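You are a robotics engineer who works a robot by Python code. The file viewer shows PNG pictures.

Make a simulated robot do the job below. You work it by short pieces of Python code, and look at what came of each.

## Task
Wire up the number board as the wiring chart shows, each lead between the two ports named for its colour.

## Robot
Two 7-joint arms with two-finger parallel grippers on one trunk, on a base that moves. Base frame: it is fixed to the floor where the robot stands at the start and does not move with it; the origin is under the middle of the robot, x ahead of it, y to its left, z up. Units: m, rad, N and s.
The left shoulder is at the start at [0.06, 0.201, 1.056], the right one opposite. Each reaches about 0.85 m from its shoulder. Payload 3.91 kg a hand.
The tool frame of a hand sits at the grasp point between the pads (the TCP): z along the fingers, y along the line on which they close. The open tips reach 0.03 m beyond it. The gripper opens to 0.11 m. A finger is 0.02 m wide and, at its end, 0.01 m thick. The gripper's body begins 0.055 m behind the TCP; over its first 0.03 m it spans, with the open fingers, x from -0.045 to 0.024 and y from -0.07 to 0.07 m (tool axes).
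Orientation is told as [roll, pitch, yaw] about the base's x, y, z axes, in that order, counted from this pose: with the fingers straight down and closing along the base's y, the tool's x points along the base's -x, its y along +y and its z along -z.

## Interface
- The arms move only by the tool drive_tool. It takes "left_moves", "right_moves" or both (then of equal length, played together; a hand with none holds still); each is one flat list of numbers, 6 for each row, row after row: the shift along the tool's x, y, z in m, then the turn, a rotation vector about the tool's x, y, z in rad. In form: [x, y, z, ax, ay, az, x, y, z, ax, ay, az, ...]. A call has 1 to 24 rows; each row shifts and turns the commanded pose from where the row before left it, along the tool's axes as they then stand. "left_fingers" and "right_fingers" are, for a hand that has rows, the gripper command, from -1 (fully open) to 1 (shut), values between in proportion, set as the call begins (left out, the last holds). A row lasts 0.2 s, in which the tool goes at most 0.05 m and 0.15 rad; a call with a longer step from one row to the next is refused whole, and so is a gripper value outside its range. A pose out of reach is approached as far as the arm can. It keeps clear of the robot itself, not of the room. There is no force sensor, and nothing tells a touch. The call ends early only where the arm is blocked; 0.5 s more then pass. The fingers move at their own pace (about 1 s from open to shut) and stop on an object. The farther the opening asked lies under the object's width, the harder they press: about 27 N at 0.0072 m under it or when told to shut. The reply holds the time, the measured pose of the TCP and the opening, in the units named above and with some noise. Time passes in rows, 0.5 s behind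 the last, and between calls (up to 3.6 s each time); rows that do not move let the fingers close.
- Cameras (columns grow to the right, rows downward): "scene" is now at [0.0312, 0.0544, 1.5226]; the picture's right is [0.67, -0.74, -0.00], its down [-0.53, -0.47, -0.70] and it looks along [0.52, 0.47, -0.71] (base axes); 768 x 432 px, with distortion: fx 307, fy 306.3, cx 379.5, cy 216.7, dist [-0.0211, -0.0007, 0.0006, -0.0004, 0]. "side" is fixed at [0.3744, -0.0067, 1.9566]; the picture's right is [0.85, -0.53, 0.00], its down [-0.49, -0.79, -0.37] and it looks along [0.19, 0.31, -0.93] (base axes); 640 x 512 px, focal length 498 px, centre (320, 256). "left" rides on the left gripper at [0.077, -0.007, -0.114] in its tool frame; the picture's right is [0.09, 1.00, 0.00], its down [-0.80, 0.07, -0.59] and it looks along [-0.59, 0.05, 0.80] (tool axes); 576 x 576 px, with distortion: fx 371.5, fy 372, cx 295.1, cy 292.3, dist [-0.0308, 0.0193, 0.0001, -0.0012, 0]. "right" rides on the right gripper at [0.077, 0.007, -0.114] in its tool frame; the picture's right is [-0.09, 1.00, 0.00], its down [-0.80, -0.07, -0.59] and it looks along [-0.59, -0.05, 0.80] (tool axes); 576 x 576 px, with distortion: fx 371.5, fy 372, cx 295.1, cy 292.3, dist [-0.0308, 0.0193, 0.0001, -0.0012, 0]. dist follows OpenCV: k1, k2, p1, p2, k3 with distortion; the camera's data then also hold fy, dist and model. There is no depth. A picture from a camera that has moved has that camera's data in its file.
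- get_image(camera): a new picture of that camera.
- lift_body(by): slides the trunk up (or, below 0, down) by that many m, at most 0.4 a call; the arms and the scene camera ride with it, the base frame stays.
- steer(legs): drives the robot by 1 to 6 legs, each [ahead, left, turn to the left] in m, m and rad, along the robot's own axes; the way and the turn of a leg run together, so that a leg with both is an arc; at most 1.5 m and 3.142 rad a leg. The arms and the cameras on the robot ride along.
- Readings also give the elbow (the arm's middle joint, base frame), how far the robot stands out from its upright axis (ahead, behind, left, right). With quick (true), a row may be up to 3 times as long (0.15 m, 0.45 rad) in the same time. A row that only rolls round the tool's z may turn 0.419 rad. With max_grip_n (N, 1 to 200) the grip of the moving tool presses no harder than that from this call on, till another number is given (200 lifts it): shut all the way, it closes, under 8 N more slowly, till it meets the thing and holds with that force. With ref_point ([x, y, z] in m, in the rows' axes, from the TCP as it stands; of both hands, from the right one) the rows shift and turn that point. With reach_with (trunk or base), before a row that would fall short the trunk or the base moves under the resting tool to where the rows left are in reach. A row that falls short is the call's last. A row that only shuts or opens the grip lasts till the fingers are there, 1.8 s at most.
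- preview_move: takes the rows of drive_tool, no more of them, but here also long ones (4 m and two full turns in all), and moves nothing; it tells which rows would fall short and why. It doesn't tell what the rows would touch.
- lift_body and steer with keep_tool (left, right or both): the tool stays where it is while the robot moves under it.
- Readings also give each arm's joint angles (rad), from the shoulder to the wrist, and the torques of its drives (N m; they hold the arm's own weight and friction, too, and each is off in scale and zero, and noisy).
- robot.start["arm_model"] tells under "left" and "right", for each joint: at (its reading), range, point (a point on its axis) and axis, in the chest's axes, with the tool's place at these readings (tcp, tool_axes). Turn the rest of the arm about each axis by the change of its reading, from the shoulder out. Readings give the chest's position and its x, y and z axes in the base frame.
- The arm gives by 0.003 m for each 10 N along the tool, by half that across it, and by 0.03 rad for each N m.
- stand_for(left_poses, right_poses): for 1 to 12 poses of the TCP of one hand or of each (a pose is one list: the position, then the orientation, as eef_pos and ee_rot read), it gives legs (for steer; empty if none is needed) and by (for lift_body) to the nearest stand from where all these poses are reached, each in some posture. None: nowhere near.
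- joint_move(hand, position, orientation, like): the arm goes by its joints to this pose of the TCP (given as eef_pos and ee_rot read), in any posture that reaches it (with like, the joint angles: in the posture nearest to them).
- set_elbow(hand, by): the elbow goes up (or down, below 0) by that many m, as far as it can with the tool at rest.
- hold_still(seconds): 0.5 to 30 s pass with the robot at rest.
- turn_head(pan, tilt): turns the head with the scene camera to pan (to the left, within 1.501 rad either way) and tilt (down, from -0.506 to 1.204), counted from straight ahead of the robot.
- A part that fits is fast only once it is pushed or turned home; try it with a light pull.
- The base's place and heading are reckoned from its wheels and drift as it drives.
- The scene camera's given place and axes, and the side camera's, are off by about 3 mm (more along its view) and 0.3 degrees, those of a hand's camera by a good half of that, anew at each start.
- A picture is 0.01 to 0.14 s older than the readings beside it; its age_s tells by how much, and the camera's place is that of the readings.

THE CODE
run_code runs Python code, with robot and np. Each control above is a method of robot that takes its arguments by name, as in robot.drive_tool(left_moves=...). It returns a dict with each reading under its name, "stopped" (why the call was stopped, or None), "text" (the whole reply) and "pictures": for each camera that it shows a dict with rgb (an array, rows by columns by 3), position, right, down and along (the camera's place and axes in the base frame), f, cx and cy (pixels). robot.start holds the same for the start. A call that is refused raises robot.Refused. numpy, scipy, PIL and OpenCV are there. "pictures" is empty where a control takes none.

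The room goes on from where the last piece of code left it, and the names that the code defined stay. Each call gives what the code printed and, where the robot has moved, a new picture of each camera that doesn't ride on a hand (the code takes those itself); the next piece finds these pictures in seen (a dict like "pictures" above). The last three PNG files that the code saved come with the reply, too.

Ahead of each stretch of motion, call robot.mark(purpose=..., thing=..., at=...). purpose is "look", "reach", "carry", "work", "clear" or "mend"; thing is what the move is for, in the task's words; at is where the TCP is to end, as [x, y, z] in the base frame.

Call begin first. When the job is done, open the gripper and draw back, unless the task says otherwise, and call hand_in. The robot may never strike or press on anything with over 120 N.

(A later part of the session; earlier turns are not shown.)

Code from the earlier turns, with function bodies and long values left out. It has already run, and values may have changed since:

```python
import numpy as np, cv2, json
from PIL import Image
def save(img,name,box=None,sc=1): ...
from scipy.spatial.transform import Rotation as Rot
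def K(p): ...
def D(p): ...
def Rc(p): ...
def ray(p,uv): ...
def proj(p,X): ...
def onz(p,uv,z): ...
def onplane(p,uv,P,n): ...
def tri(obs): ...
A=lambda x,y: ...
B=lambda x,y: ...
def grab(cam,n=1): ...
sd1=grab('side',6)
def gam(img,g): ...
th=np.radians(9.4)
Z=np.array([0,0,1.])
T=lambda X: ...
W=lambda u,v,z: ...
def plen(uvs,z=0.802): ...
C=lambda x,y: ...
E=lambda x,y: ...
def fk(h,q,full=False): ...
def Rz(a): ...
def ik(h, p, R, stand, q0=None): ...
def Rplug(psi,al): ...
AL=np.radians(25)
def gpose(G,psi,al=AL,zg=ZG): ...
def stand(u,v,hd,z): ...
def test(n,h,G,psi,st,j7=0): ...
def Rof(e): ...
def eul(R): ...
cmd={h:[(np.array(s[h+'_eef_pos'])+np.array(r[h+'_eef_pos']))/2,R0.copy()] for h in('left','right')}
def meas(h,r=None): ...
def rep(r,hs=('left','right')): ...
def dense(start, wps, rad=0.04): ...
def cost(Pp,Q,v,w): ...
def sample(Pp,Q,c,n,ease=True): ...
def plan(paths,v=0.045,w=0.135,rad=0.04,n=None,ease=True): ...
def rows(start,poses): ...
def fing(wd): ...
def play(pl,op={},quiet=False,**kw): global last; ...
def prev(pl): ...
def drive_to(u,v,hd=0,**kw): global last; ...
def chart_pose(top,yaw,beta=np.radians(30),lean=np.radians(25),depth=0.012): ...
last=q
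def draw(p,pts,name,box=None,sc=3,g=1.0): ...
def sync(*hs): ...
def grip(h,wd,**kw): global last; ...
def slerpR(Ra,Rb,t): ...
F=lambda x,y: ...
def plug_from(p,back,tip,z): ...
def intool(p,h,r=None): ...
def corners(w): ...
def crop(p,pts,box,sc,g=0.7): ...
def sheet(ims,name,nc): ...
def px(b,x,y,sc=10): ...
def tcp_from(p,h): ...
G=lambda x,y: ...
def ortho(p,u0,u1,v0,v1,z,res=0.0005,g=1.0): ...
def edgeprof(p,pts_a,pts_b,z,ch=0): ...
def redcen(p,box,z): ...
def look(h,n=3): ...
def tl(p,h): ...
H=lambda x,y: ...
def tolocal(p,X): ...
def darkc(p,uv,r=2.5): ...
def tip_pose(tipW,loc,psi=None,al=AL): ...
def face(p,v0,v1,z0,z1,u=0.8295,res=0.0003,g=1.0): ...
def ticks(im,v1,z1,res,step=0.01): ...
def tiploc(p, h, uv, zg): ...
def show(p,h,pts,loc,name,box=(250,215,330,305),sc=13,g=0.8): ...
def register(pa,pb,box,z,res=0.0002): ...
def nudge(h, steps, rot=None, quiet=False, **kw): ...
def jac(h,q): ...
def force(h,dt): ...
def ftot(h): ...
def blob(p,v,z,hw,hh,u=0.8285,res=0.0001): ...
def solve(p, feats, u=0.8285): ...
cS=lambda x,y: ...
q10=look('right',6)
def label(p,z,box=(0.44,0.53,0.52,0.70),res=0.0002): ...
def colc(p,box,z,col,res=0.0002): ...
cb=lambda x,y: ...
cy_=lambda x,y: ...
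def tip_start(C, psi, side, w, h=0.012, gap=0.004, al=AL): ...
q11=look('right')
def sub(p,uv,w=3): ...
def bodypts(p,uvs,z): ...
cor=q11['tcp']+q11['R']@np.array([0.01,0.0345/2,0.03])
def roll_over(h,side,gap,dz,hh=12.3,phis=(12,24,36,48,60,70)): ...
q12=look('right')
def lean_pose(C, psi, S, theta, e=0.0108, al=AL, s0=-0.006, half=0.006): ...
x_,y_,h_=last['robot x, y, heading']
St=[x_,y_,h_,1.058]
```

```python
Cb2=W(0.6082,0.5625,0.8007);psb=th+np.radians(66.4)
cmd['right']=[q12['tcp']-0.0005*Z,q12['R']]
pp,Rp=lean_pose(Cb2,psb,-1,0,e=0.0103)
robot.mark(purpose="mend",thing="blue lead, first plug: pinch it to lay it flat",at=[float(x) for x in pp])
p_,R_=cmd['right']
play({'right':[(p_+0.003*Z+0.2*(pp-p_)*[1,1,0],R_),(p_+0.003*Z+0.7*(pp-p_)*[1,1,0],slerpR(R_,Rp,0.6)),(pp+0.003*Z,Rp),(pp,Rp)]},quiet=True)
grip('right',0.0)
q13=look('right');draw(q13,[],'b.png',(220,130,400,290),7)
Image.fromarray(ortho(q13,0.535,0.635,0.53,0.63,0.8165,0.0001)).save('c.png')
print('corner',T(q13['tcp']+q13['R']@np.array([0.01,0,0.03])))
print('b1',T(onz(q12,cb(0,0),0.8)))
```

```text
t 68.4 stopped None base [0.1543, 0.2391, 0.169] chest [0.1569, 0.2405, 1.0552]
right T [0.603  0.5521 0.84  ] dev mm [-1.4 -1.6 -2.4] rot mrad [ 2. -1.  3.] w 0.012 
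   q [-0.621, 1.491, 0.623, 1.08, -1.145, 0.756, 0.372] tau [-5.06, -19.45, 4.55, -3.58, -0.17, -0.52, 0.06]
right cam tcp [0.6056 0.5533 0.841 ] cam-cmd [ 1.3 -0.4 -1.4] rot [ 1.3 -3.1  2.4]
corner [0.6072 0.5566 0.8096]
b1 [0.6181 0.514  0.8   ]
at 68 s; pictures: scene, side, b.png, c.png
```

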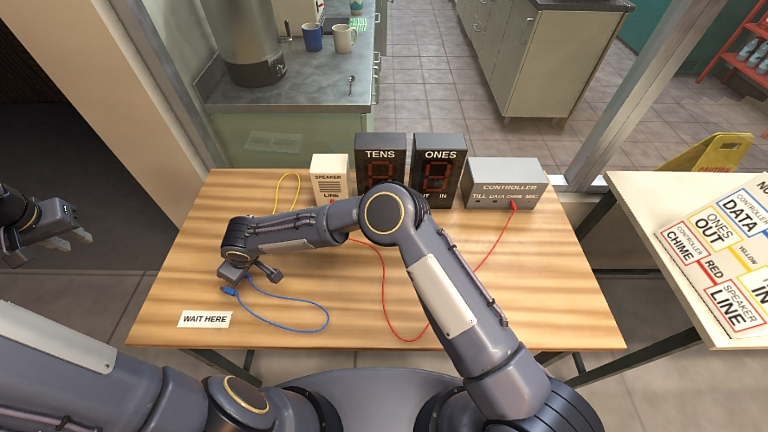

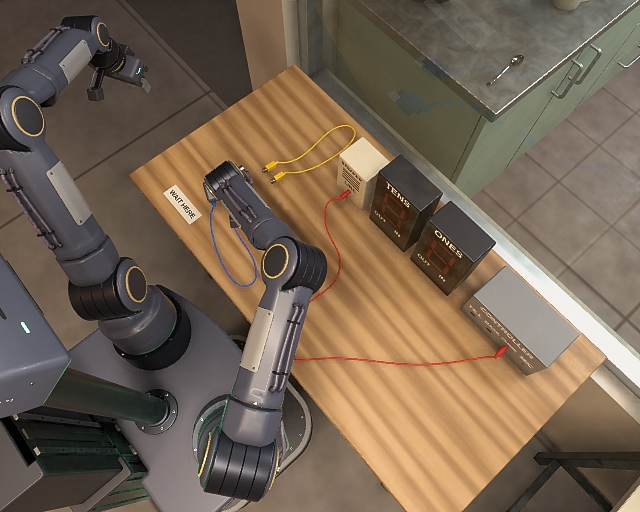

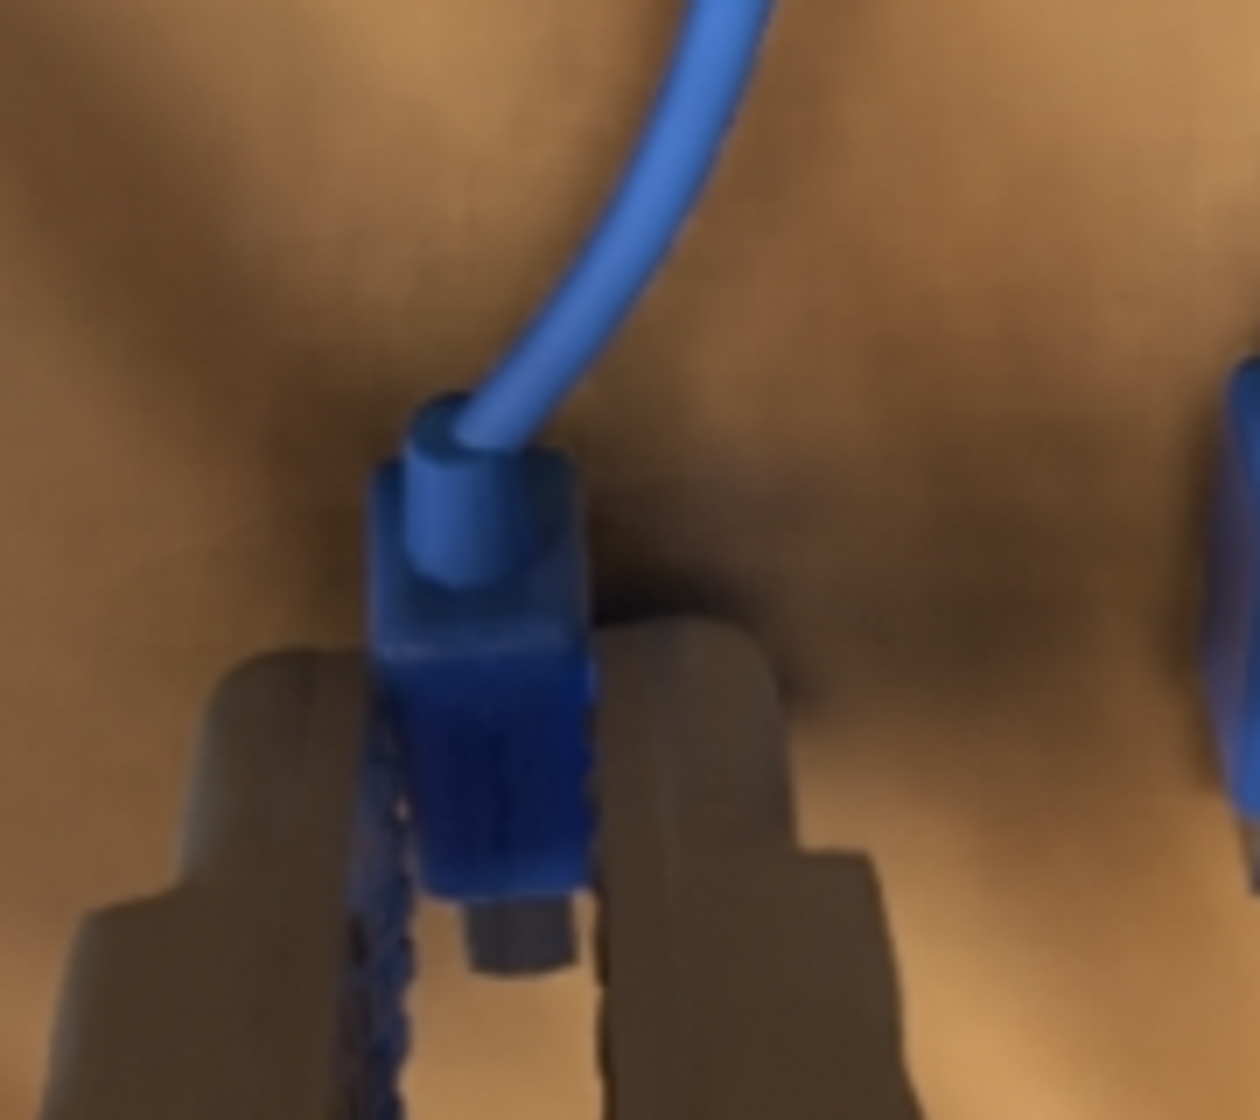

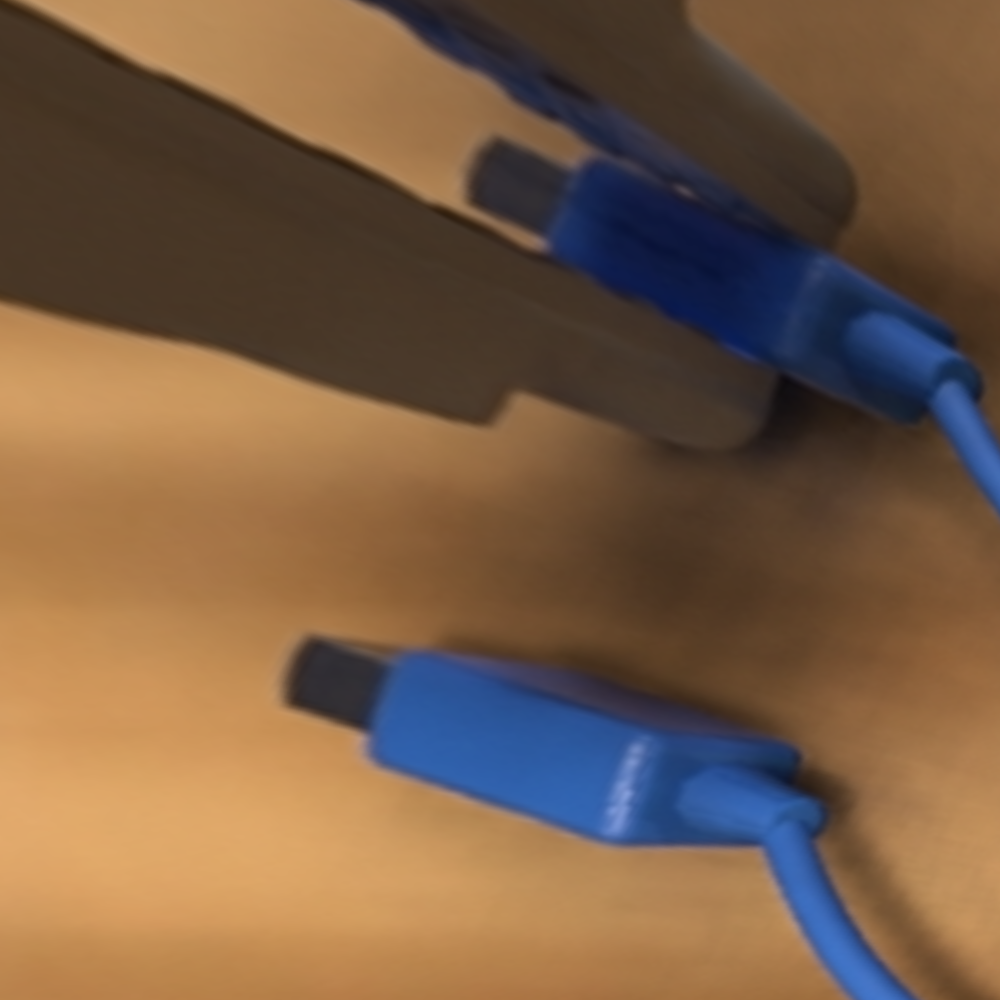

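```python
def lean(h,S,e,thetas,dz=0.0):
    p,R=cmd[h];y=R[:,1];d=np.cross(y,Z);d/=np.linalg.norm(d)
    Q=p+R@np.array([0.01,0,0.03])-e*Z+S*0.006*y;ps=[]
    for t_ in np.radians(thetas):
        Rr=Rot.from_rotvec(-S*t_*d).as_matrix();ps.append((Q+Rr@(p-Q)+dz*Z*t_/np.radians(thetas[-1]),Rr@R))
    return ps,dict(Q=Q,d=d,y=y,R=R,S=S)
ps,LN=lean('right',-1,0.0089,(4,11,18,25,32,38,43,45))
o=prev({'right':ps})
robot.mark(purpose="work",thing="blue lead, first plug: lay it on its broad side",at=[float(x) for x in ps[-1][0]])
play({'right':ps})
q14=look('right');draw(q14,[],'a.png',None,2)
def corner(p,y): return T(p['tcp']+p['R']@np.array([0.01,y,0.03]))
print('lower outer corner',corner(q14,-0.016),'upper inner',corner(q14,0.006),'Q',T(LN['Q']))
Image.fromarray(ortho(q14,0.535,0.635,0.53,0.63,0.8165,0.0001)).save('c.png')
```

```text
8 rows: every row is in reach
t 70.5 stopped None base [0.1543, 0.2391, 0.169] chest [0.1571, 0.2404, 1.0552]
right T [0.6303 0.5412 0.8343] dev mm [-1.8 -0.3 -0.5] rot mrad [ 3. -5.  3.] w 0.012 
   q [-0.335, 1.798, 1.086, 0.663, -0.642, 1.086, -0.223] tau [-5.87, -20.33, 4.59, 0.22, 0.45, -0.25, 0.11]
right cam tcp [0.6316 0.5428 0.8319] cam-cmd [-0.5  1.2 -2.9] rot [ 0.8 -5.2  1.3]
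lower outer corner [0.6232 0.5505 0.7983] upper inner [0.6089 0.5567 0.8138] Q [0.6113 0.5546 0.8021]
at 71 s; pictures: scene, side, a.png, c.png
```

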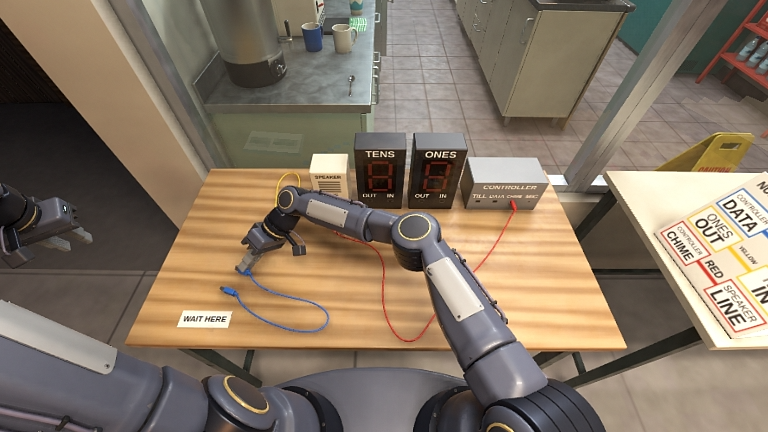

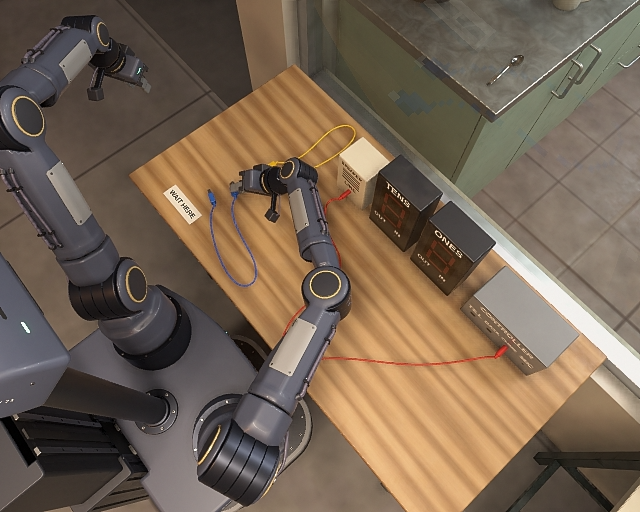

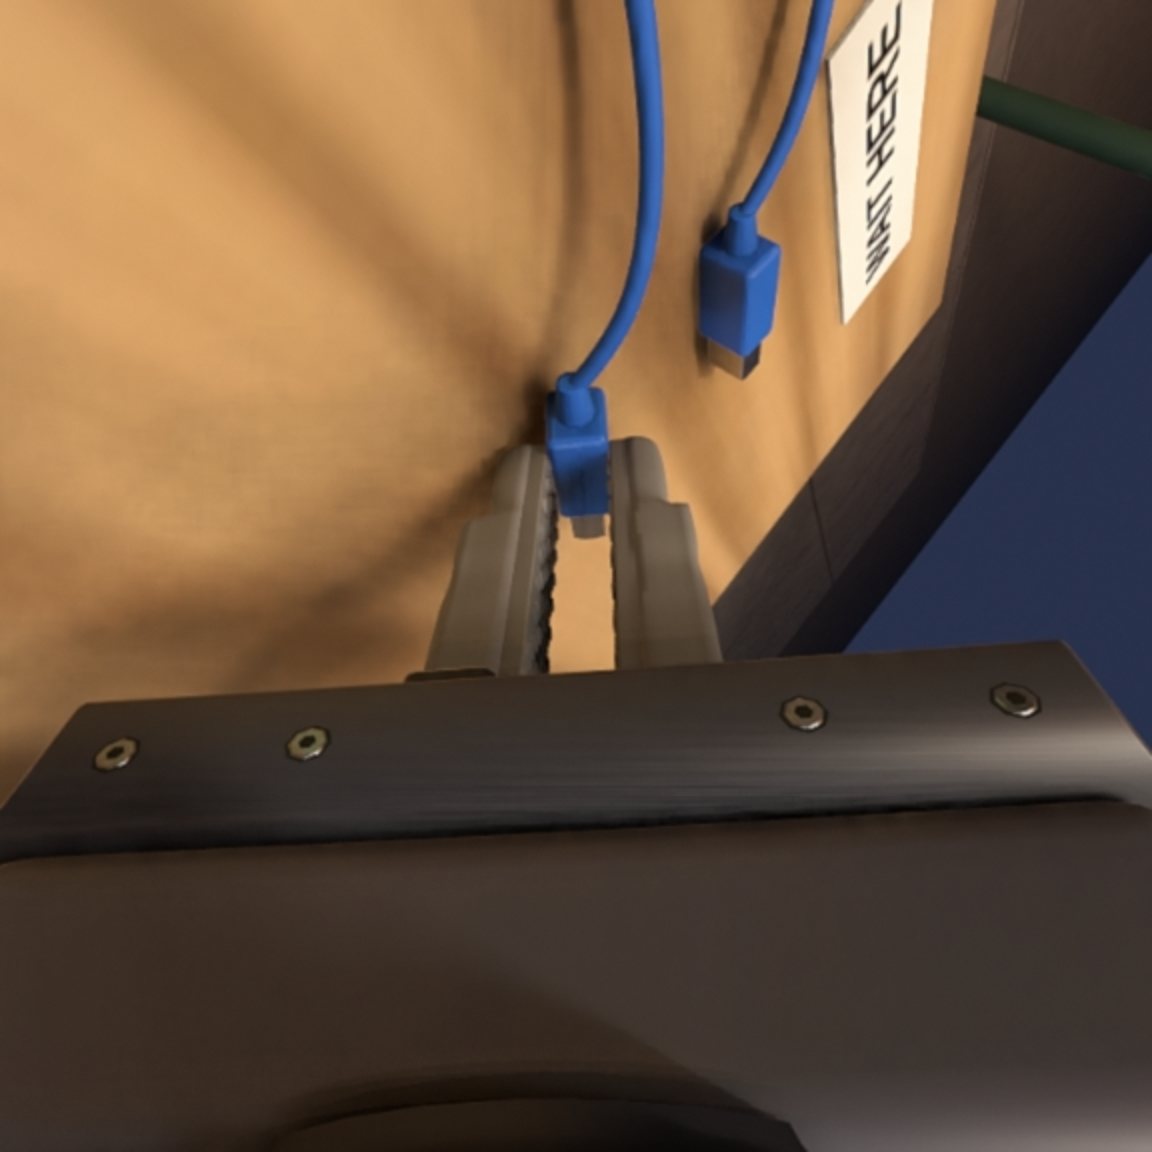

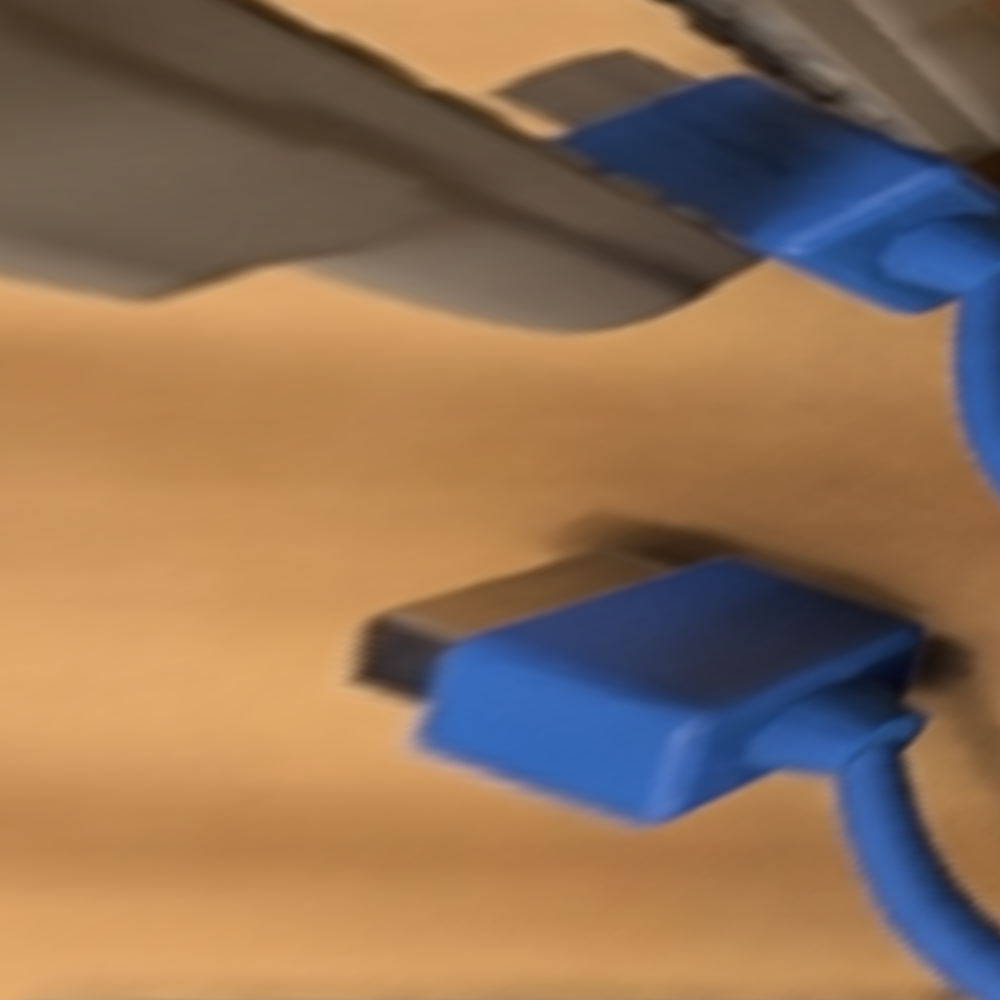

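```python
def lay_path(LN,pts,w=0.015):
    Q,d,y,R,S=[LN[k] for k in('Q','d','y','R','S')];ps=[]
    for t_,x,z in pts:
        Rr=Rot.from_rotvec(-S*np.radians(t_)*d).as_matrix()@R
        ps.append((Q+S*y*x*1e-3+Z*z*1e-3-Rr@np.array([0.01,-S*w/2,0.03]),Rr))
    return ps
play({'right':lay_path(LN,[(45,-4.3,17.1),(45,-4.3,17.1),(43,0,17.2),(41,4,16.7),(36.5,8,15.3),(32,12,13.8)])},{'right':0.015})
q15=look('right');draw(q15,[],'a.png',None,2);draw(q15,[],'b.png',(220,130,400,290),7)
```

```text
t 72.9 stopped None base [0.1543, 0.2391, 0.169] chest [0.1573, 0.241, 1.0557]
right T [0.6396 0.5353 0.8392] dev mm [-2.3 -1.9  0.6] rot mrad [-0. -6.  2.] w 0.0145 
   q [-0.349, 1.707, 1.002, 0.787, -0.794, 0.988, -0.124] tau [-6.35, -19.21, 5.41, -1.06, 0.36, -0.3, 0.04]
right cam tcp [0.6415 0.5369 0.8372] cam-cmd [-0.4 -0.4 -1.4] rot [ 1.5 -5.4  1.9]
at 73 s; pictures: scene, side, a.png, b.png
```

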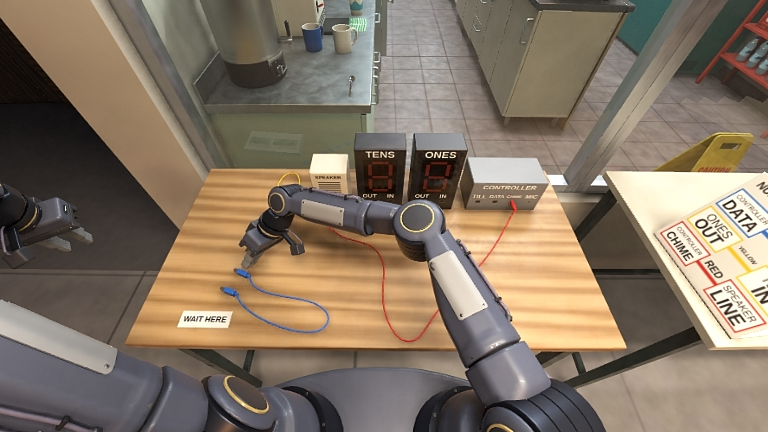

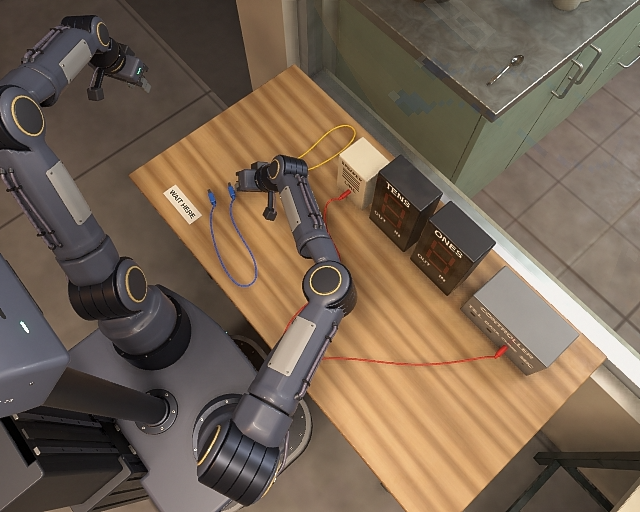

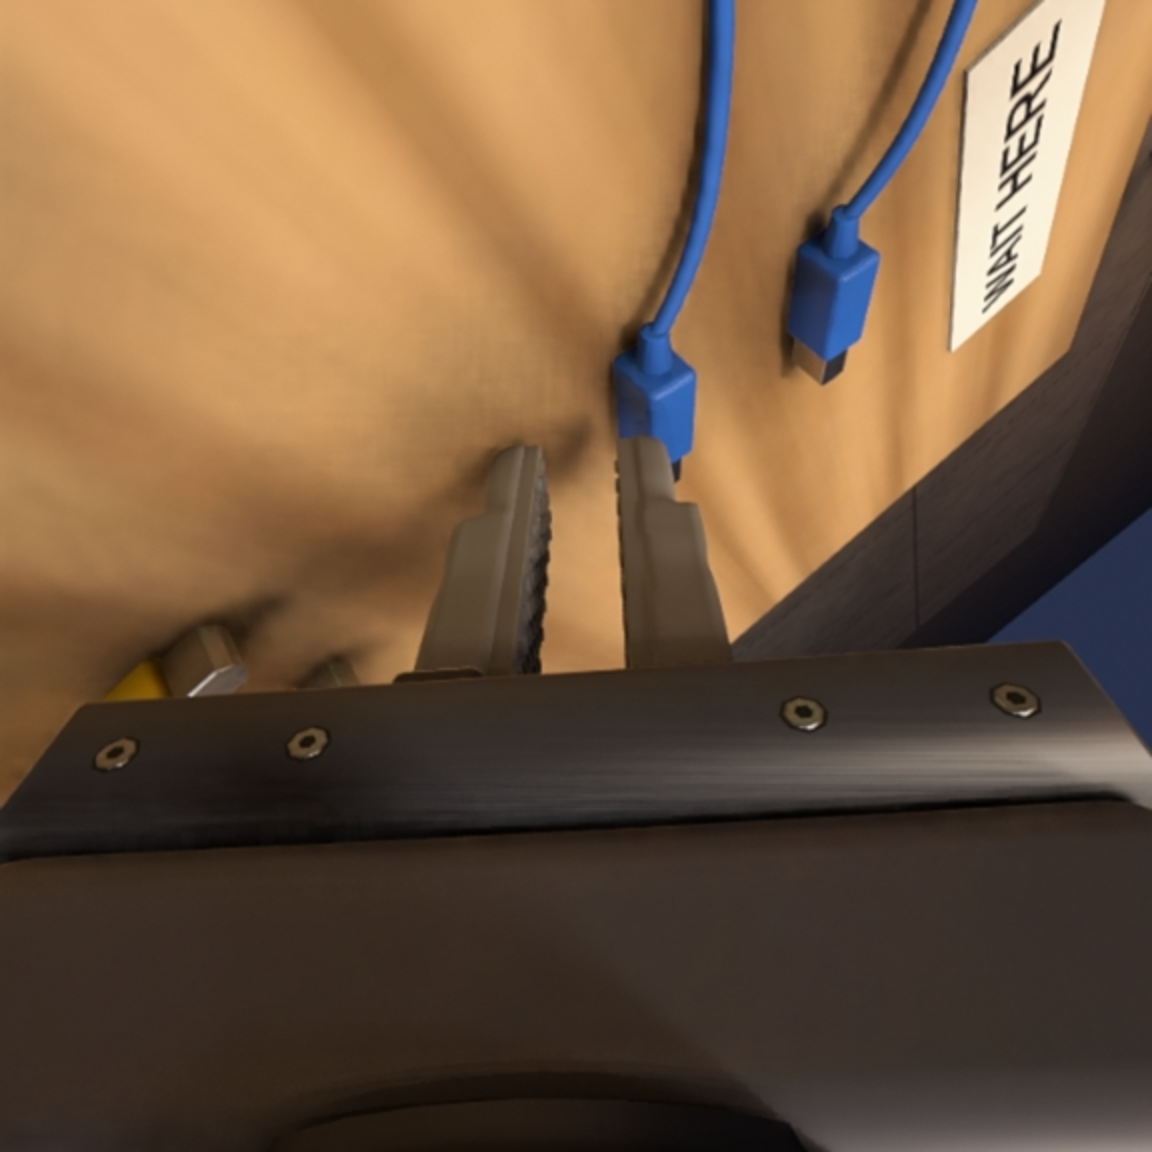

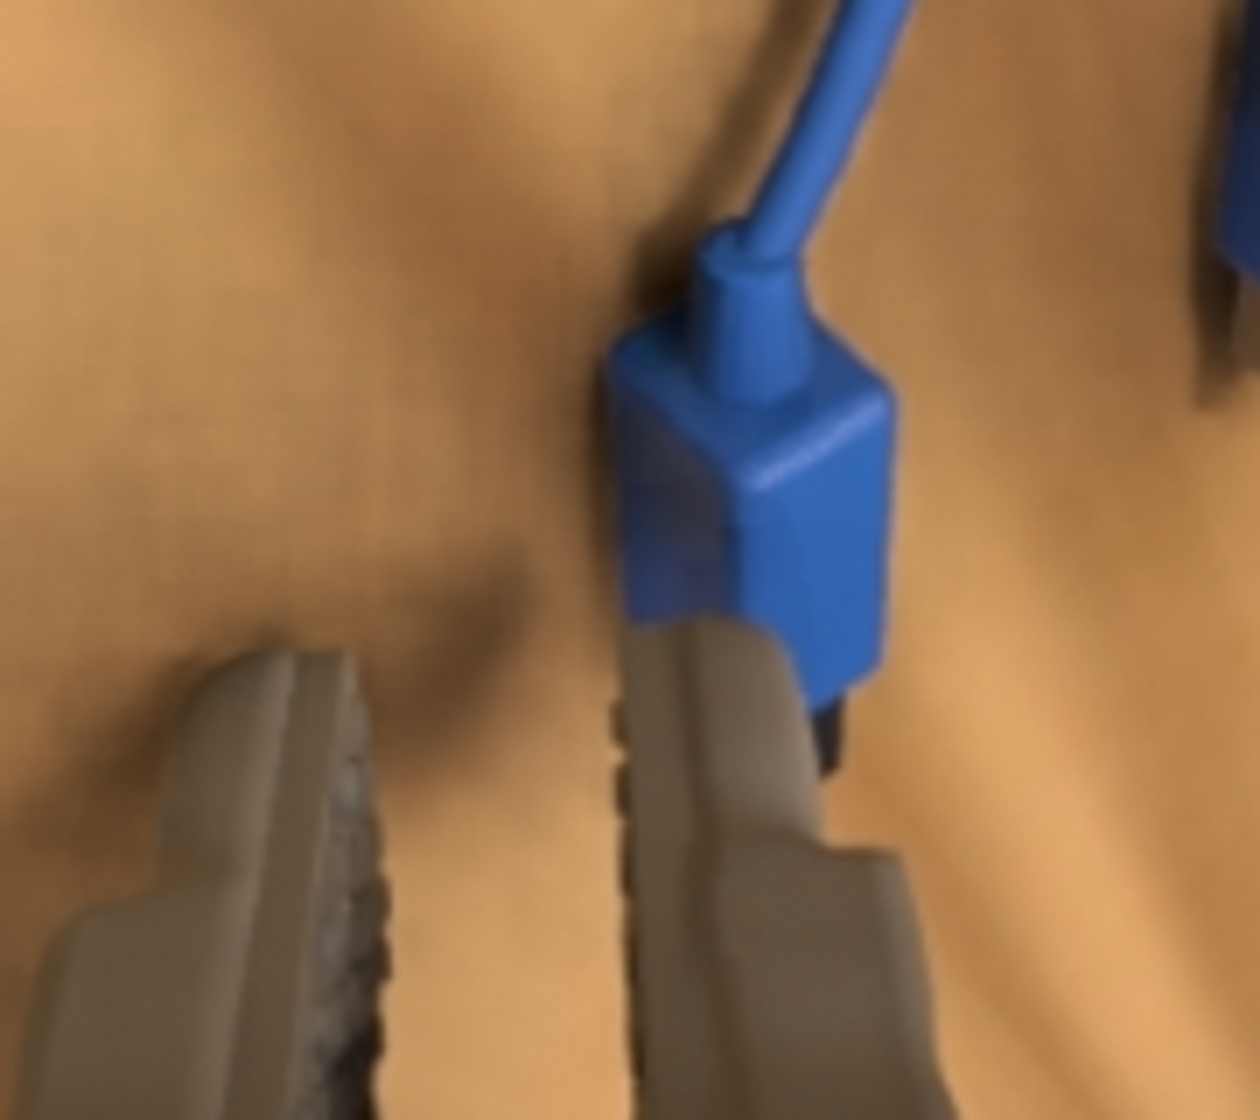

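```python
def Rx(a): return Rot.from_rotvec([a,0,0]).as_matrix()
def Rp0(al):
    return Rplug(0.0,al)
ZK=0.024;SK=-0.016
def giver(O,Rp,back=0.0,sg=0.012,zg=0.025):
    R=Rp@Rp0(0.0);return O+Rp[:,0]*sg-(zg+back)*R[:,2],R
def taker(O,Rp,back=0.0):
    R=Rp@Rx(np.pi/2)@Rp0(AL);return O+Rp[:,0]*SK-(ZK+back)*R[:,2],R
HO1=(W(0.65,0.36,0.96),Rz(th+np.radians(10))@Rx(-np.radians(55)))
HO2=(W(0.69,0.17,0.96),Rz(th)@Rx(-np.radians(55)))
for HO in(HO1,HO2):
    for h,ps_ in[('left',giver(*HO)),('right',taker(*HO)),('right',taker(*HO,0.09))]:
        q,e1,e2,mg=ik(h,*ps_,St,last[h+'_joint angles']);print(h,T(ps_[0]),np.round(q,2),round(e1,4),round(mg,2))
sheet([Image.fromarray(ortho(p,0.535,0.635,0.53,0.63,z,0.00015)) for p,z in[(q12,0.8165),(q15,0.8145),(seen['side'],0.8155),(sd1,0.8155)]],'c.png',2)
```

```text
left [0.6583 0.3823 0.9743] [ 0.44  0.53  0.19  1.8   0.66  0.95 -0.55] 0.0 0.85
right [0.6264 0.3432 0.9778] [-0.54  0.7   0.11  1.89 -0.17  0.11  0.69] 0.0 0.77
right [0.5971 0.2905 1.0446] [-0.43  0.42  0.22  2.   -0.15  0.28  0.66] 0.0 0.65
left [0.702  0.1905 0.9743] [ 0.03  0.8   0.26  1.58  0.62  0.78 -0.31] 0.0 1.07
right [0.6639 0.1575 0.9778] [ 0.11  0.47  0.36  2.06 -0.05  0.16  0.29] 0.0 0.6
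right [0.6258 0.1107 1.0446] [ 0.05  0.16  0.22  2.12  0.33  0.42 -0.06] 0.0 0.54
at 73 s; pictures: c.png
```

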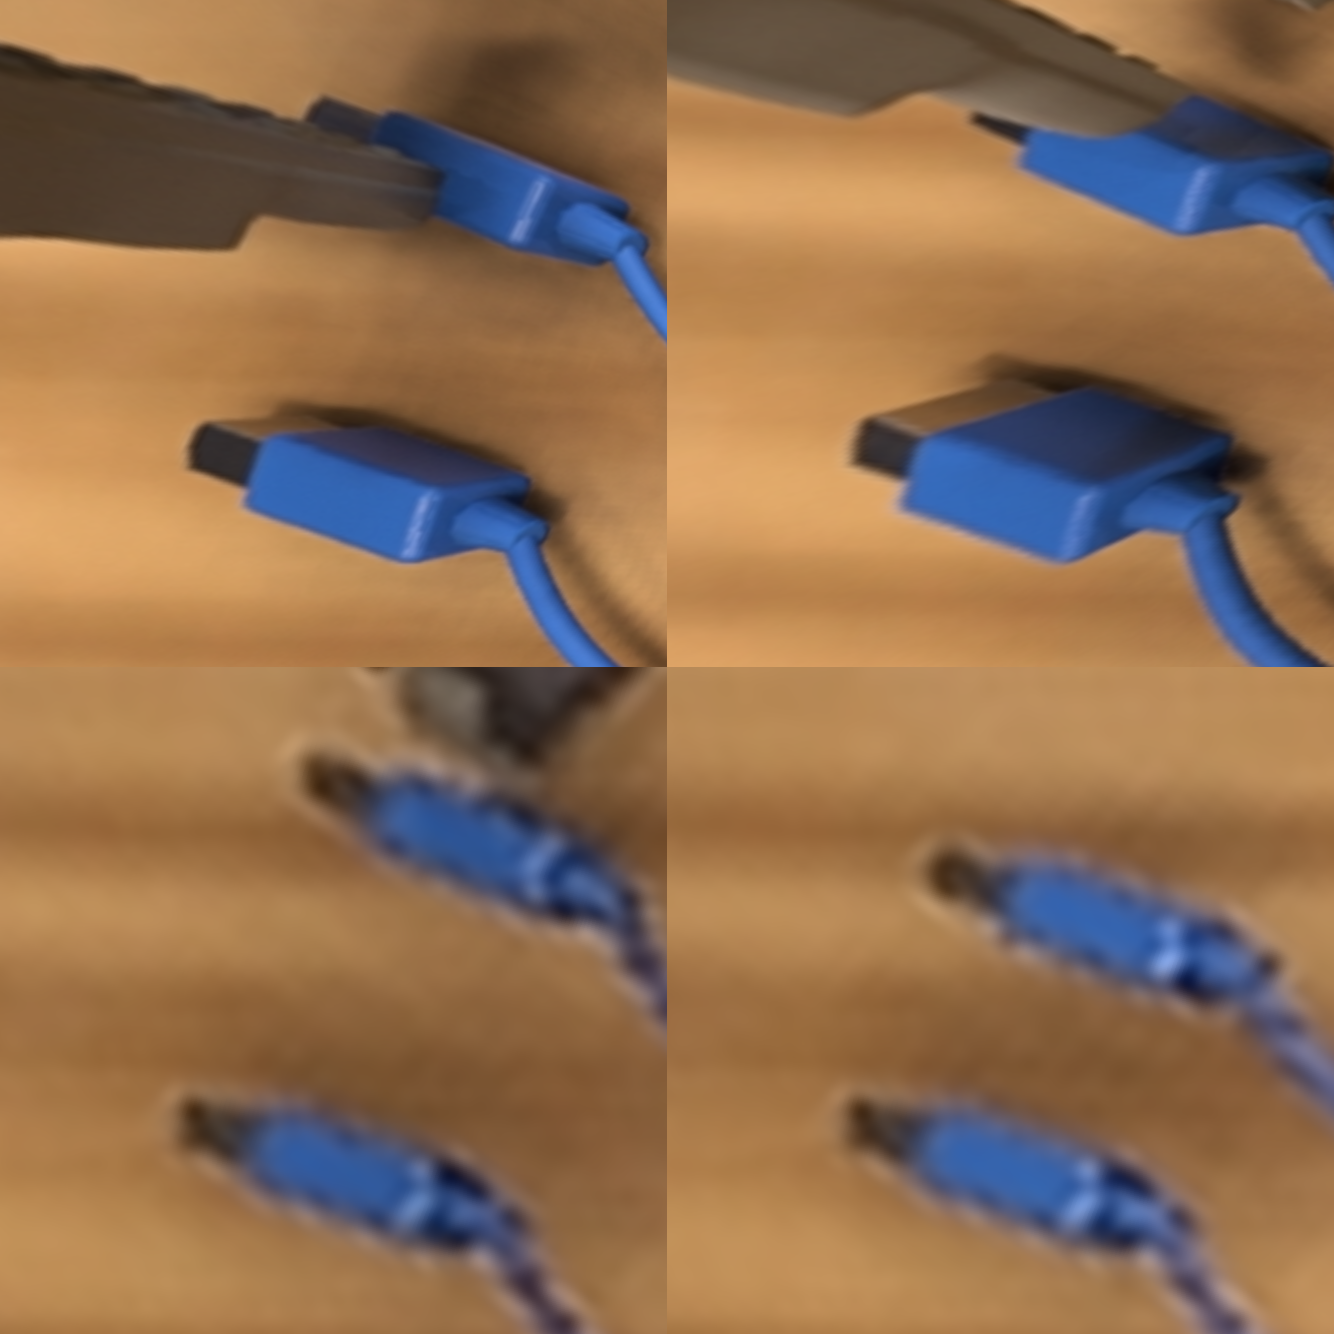

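```python
HO1=(W(0.66,0.33,0.94),Rz(th+np.radians(5))@Rx(-np.radians(80)))
HO2=(W(0.70,0.15,0.94),Rz(th)@Rx(-np.radians(80)))
for HO in(HO1,HO2):
    for h,ps_ in[('left',giver(*HO)),('right',taker(*HO)),('right',taker(*HO,0.09))]:
        q,e1,e2,mg=ik(h,*ps_,St,last[h+'_joint angles']);print(h,T(ps_[0]),np.round(q,2),round(e1,4),round(mg,2))
sync()
Ob=W(0.6135,0.5735,0.8085);Rb=Rz(th+np.radians(67))
p_,R_=cmd['right']
pk,Rk=taker(*HO1,0.09)
wr=[(p_-0.04*R_[:,2]+0.01*Z,R_),(pk,Rk)]
wl=[(W(0.60,0.70,0.99),slerpR(cmd['left'][1],giver(Ob,Rb)[1],0.6)),giver(Ob,Rb,0.04)]
pl=plan({'left':wl,'right':wr},v=0.038,rad=0.03);o=prev(pl)
if 'every row' in o['text']:
    robot.mark(purpose="reach",thing="blue lead, first plug, by its nose",at=[float(x) for x in giver(Ob,Rb)[0]])
    play(pl,{'right':0.036,'left':0.026})
    l12=look('left');draw(l12,[Ob+0.008*Z],'a.png',None,2)
    Image.fromarray(ortho(l12,0.535,0.635,0.53,0.63,0.8155,0.0001)).save('c.png')
```

```text
left [0.6698 0.3556 0.9443] [ 0.56  0.85  0.25  1.68  0.89  1.19 -0.89] 0.0 0.82
right [0.6343 0.324  0.9614] [-0.7   0.77  0.08  1.76 -0.89  0.57  1.39] 0.0 0.9
right [0.5976 0.3065 1.0417] [-0.72  0.55  0.16  1.8  -0.75  0.75  1.28] 0.0 0.85
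left [0.712  0.1746 0.9443] [ 0.2   1.06  0.33  1.53  1.02  0.94 -0.81] 0.0 1.0
right [0.6739 0.1462 0.9614] [-0.31  0.52  0.07  1.96 -0.88  0.44  1.09] 0.0 0.69
right [0.6358 0.1321 1.0417] [-0.31  0.27  0.16  1.99 -0.65  0.65  0.9 ] 0.0 0.66
11 rows: every row is in reach
t 76.1 stopped None base [0.1543, 0.2391, 0.169] chest [0.1561, 0.2411, 1.0578]
left T [0.6151 0.5856 0.873 ] dev mm [-3.1  1.1 -0.5] rot mrad [ 3.  2. -4.] w 0.0256 
   q [0.344, 0.524, -0.07, 1.812, -0.447, 0.716, 1.084] tau [-3.44, -12.97, 1.51, -5.02, 0.21, 0.08, -0.03]
right T [0.5995 0.3065 1.0389] dev mm [ 1.9 -0.  -2.8] rot mrad [ 5.  5. -2.] w 0.0357 
   q [-0.469, 0.599, 0.501, 1.815, -0.969, 0.86, 1.442] tau [-3.83, -10.85, 3.04, -5.85, -0.32, -0.36, 0.05]
left cam tcp [0.6157 0.5848 0.8721] cam-cmd [-2.5  0.2 -1.4] rot [ 0.2  4.  -2.8]
at 76 s; pictures: scene, side, a.png, c.png
```

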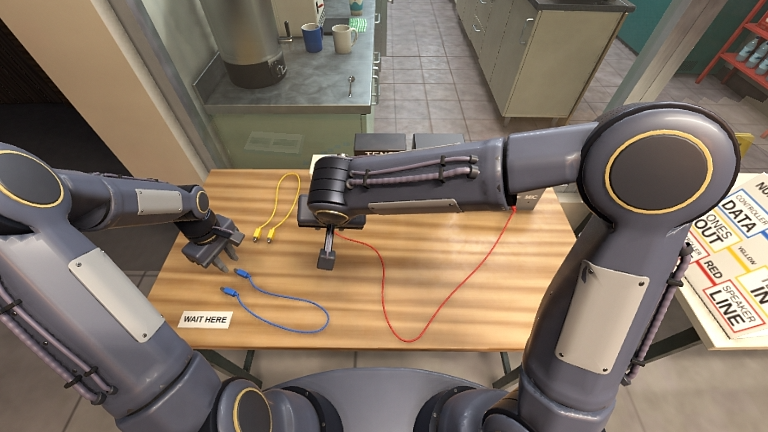

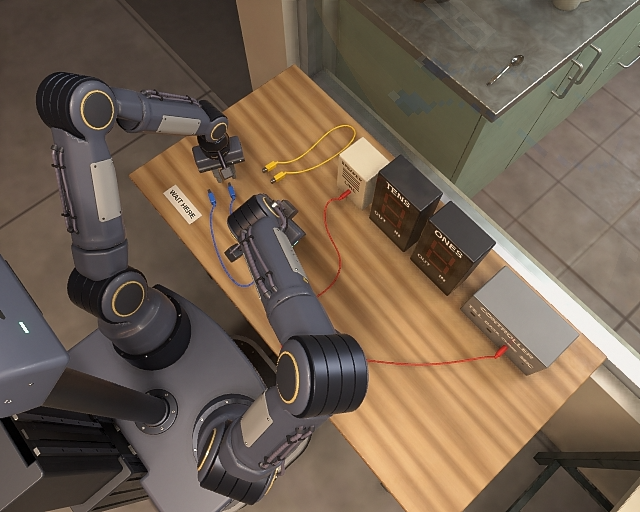

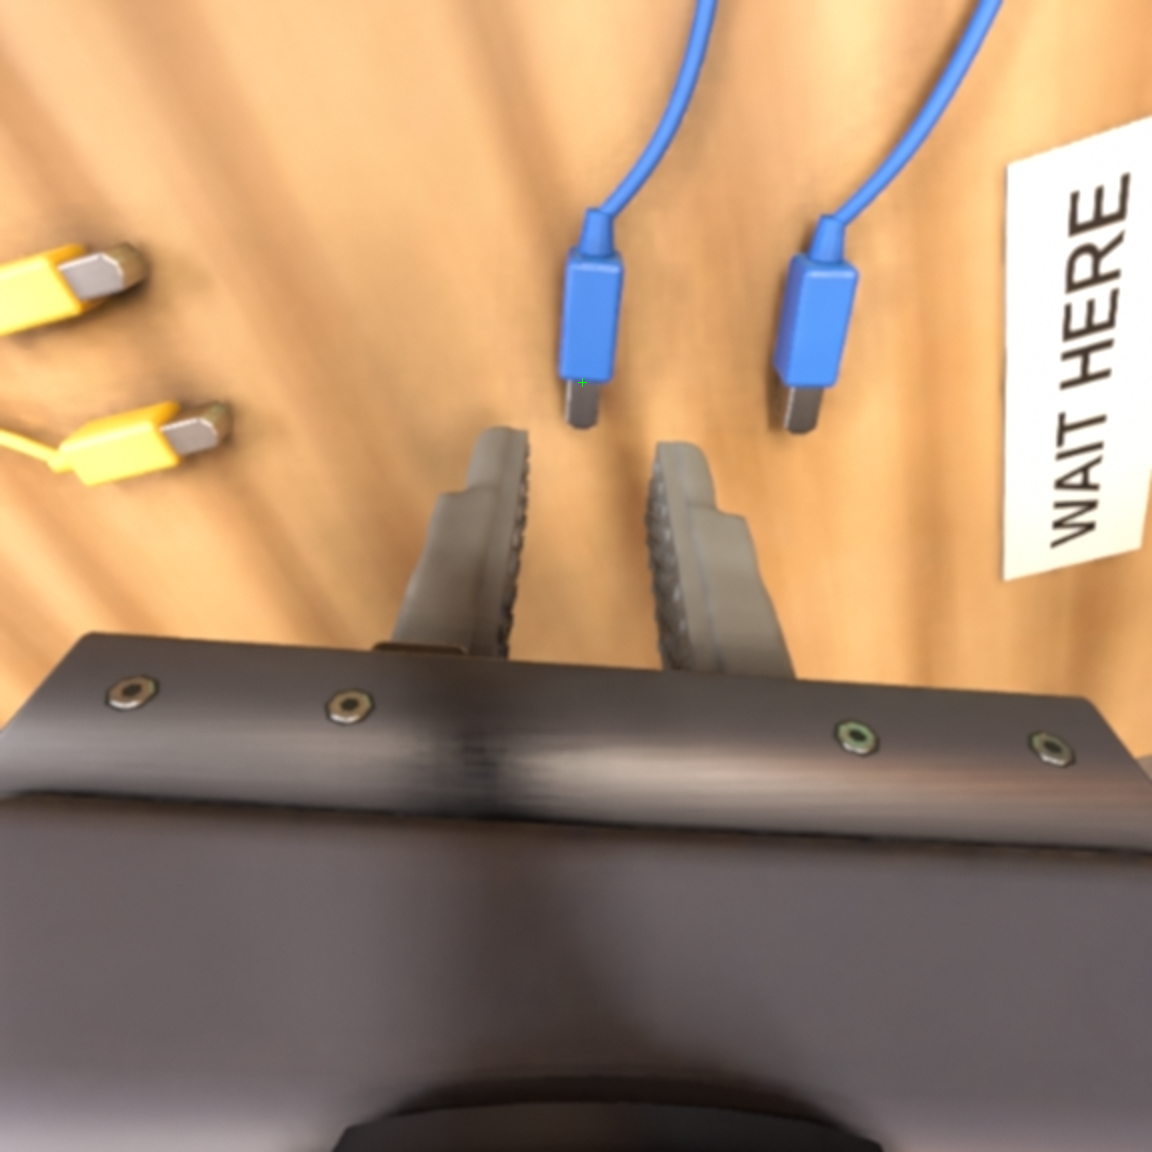

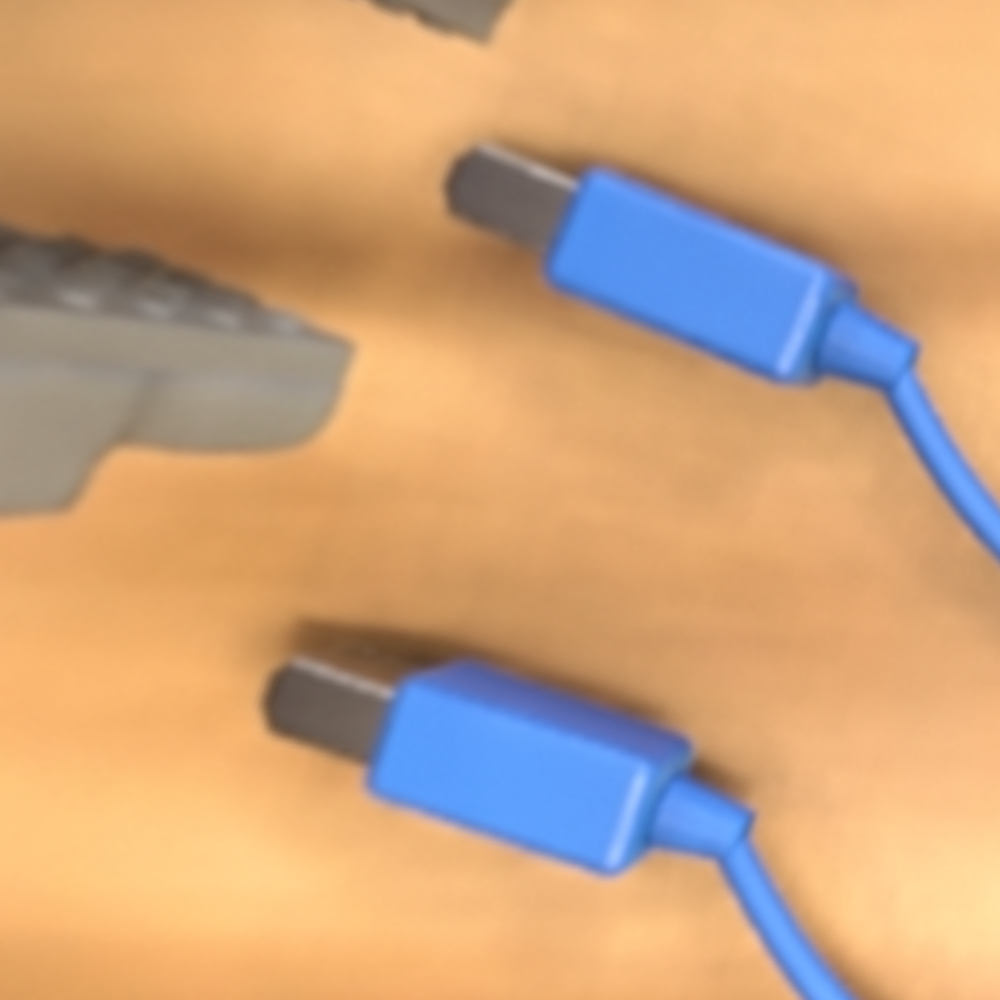

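```python
def tabz(p,cs,L0=0.1205):
    X=[onz(p,sub(p,E(*c)),0.8) for c in cs];L=np.linalg.norm(X[0]-X[1]);z=p['position'][2]-(p['position'][2]-0.8)*L0/L;print([T(x) for x in X],L,'table z',z);return z
tz=tabz(l12,[(1008,165),(1003,581)])
def rescale(p,X,z): return p['position']+(X-p['position'])*(z-p['position'][2])/(X[2]-p['position'][2])
Ob=rescale(l12,W(0.6128,0.5733,0.8155),tz+0.0155)-0.0075*Z;Rb=Rz(th+np.radians(66.6));print(T(Ob))
cmd['left']=[l12['tcp'],l12['R']]
pg,Rg=giver(Ob,Rb,sg=0.0125)
play(plan({'left':[(pg+0.016*Z,Rg),(pg,Rg)]},v=0.016,rad=0.008))
l13=look('left');draw(l13,[Ob+0.0075*Z],'a.png',(220,130,380,290),7)
Image.fromarray(ortho(l13,0.535,0.635,0.53,0.63,tz+0.0155,0.0001)).save('c.png')
print(tolocal(l13,Ob))
```

```text
[array([0.509 , 0.5612, 0.8   ]), array([0.5093, 0.6818, 0.8   ])] 0.12064644776582063 table z 0.8002277199318896
[0.6128 0.5732 0.8082]
t 77.4 stopped None base [0.1543, 0.2391, 0.169] chest [0.1562, 0.2411, 1.0577]
left T [0.6176 0.5853 0.8336] dev mm [-0.1  0.6  0.4] rot mrad [ 1. -6.  3.] w 0.0256 
   q [0.379, 0.618, -0.061, 1.806, -0.496, 0.621, 1.124] tau [-3.63, -14.61, 1.49, -4.1, 0.2, 0.16, -0.02]
left cam tcp [0.6201 0.5853 0.8335] cam-cmd [2.3 0.6 0.3] rot [ 1.5 -4.7  2.6]
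[0.0141 0.002  0.0252]
at 77 s; pictures: scene, side, a.png, c.png
```

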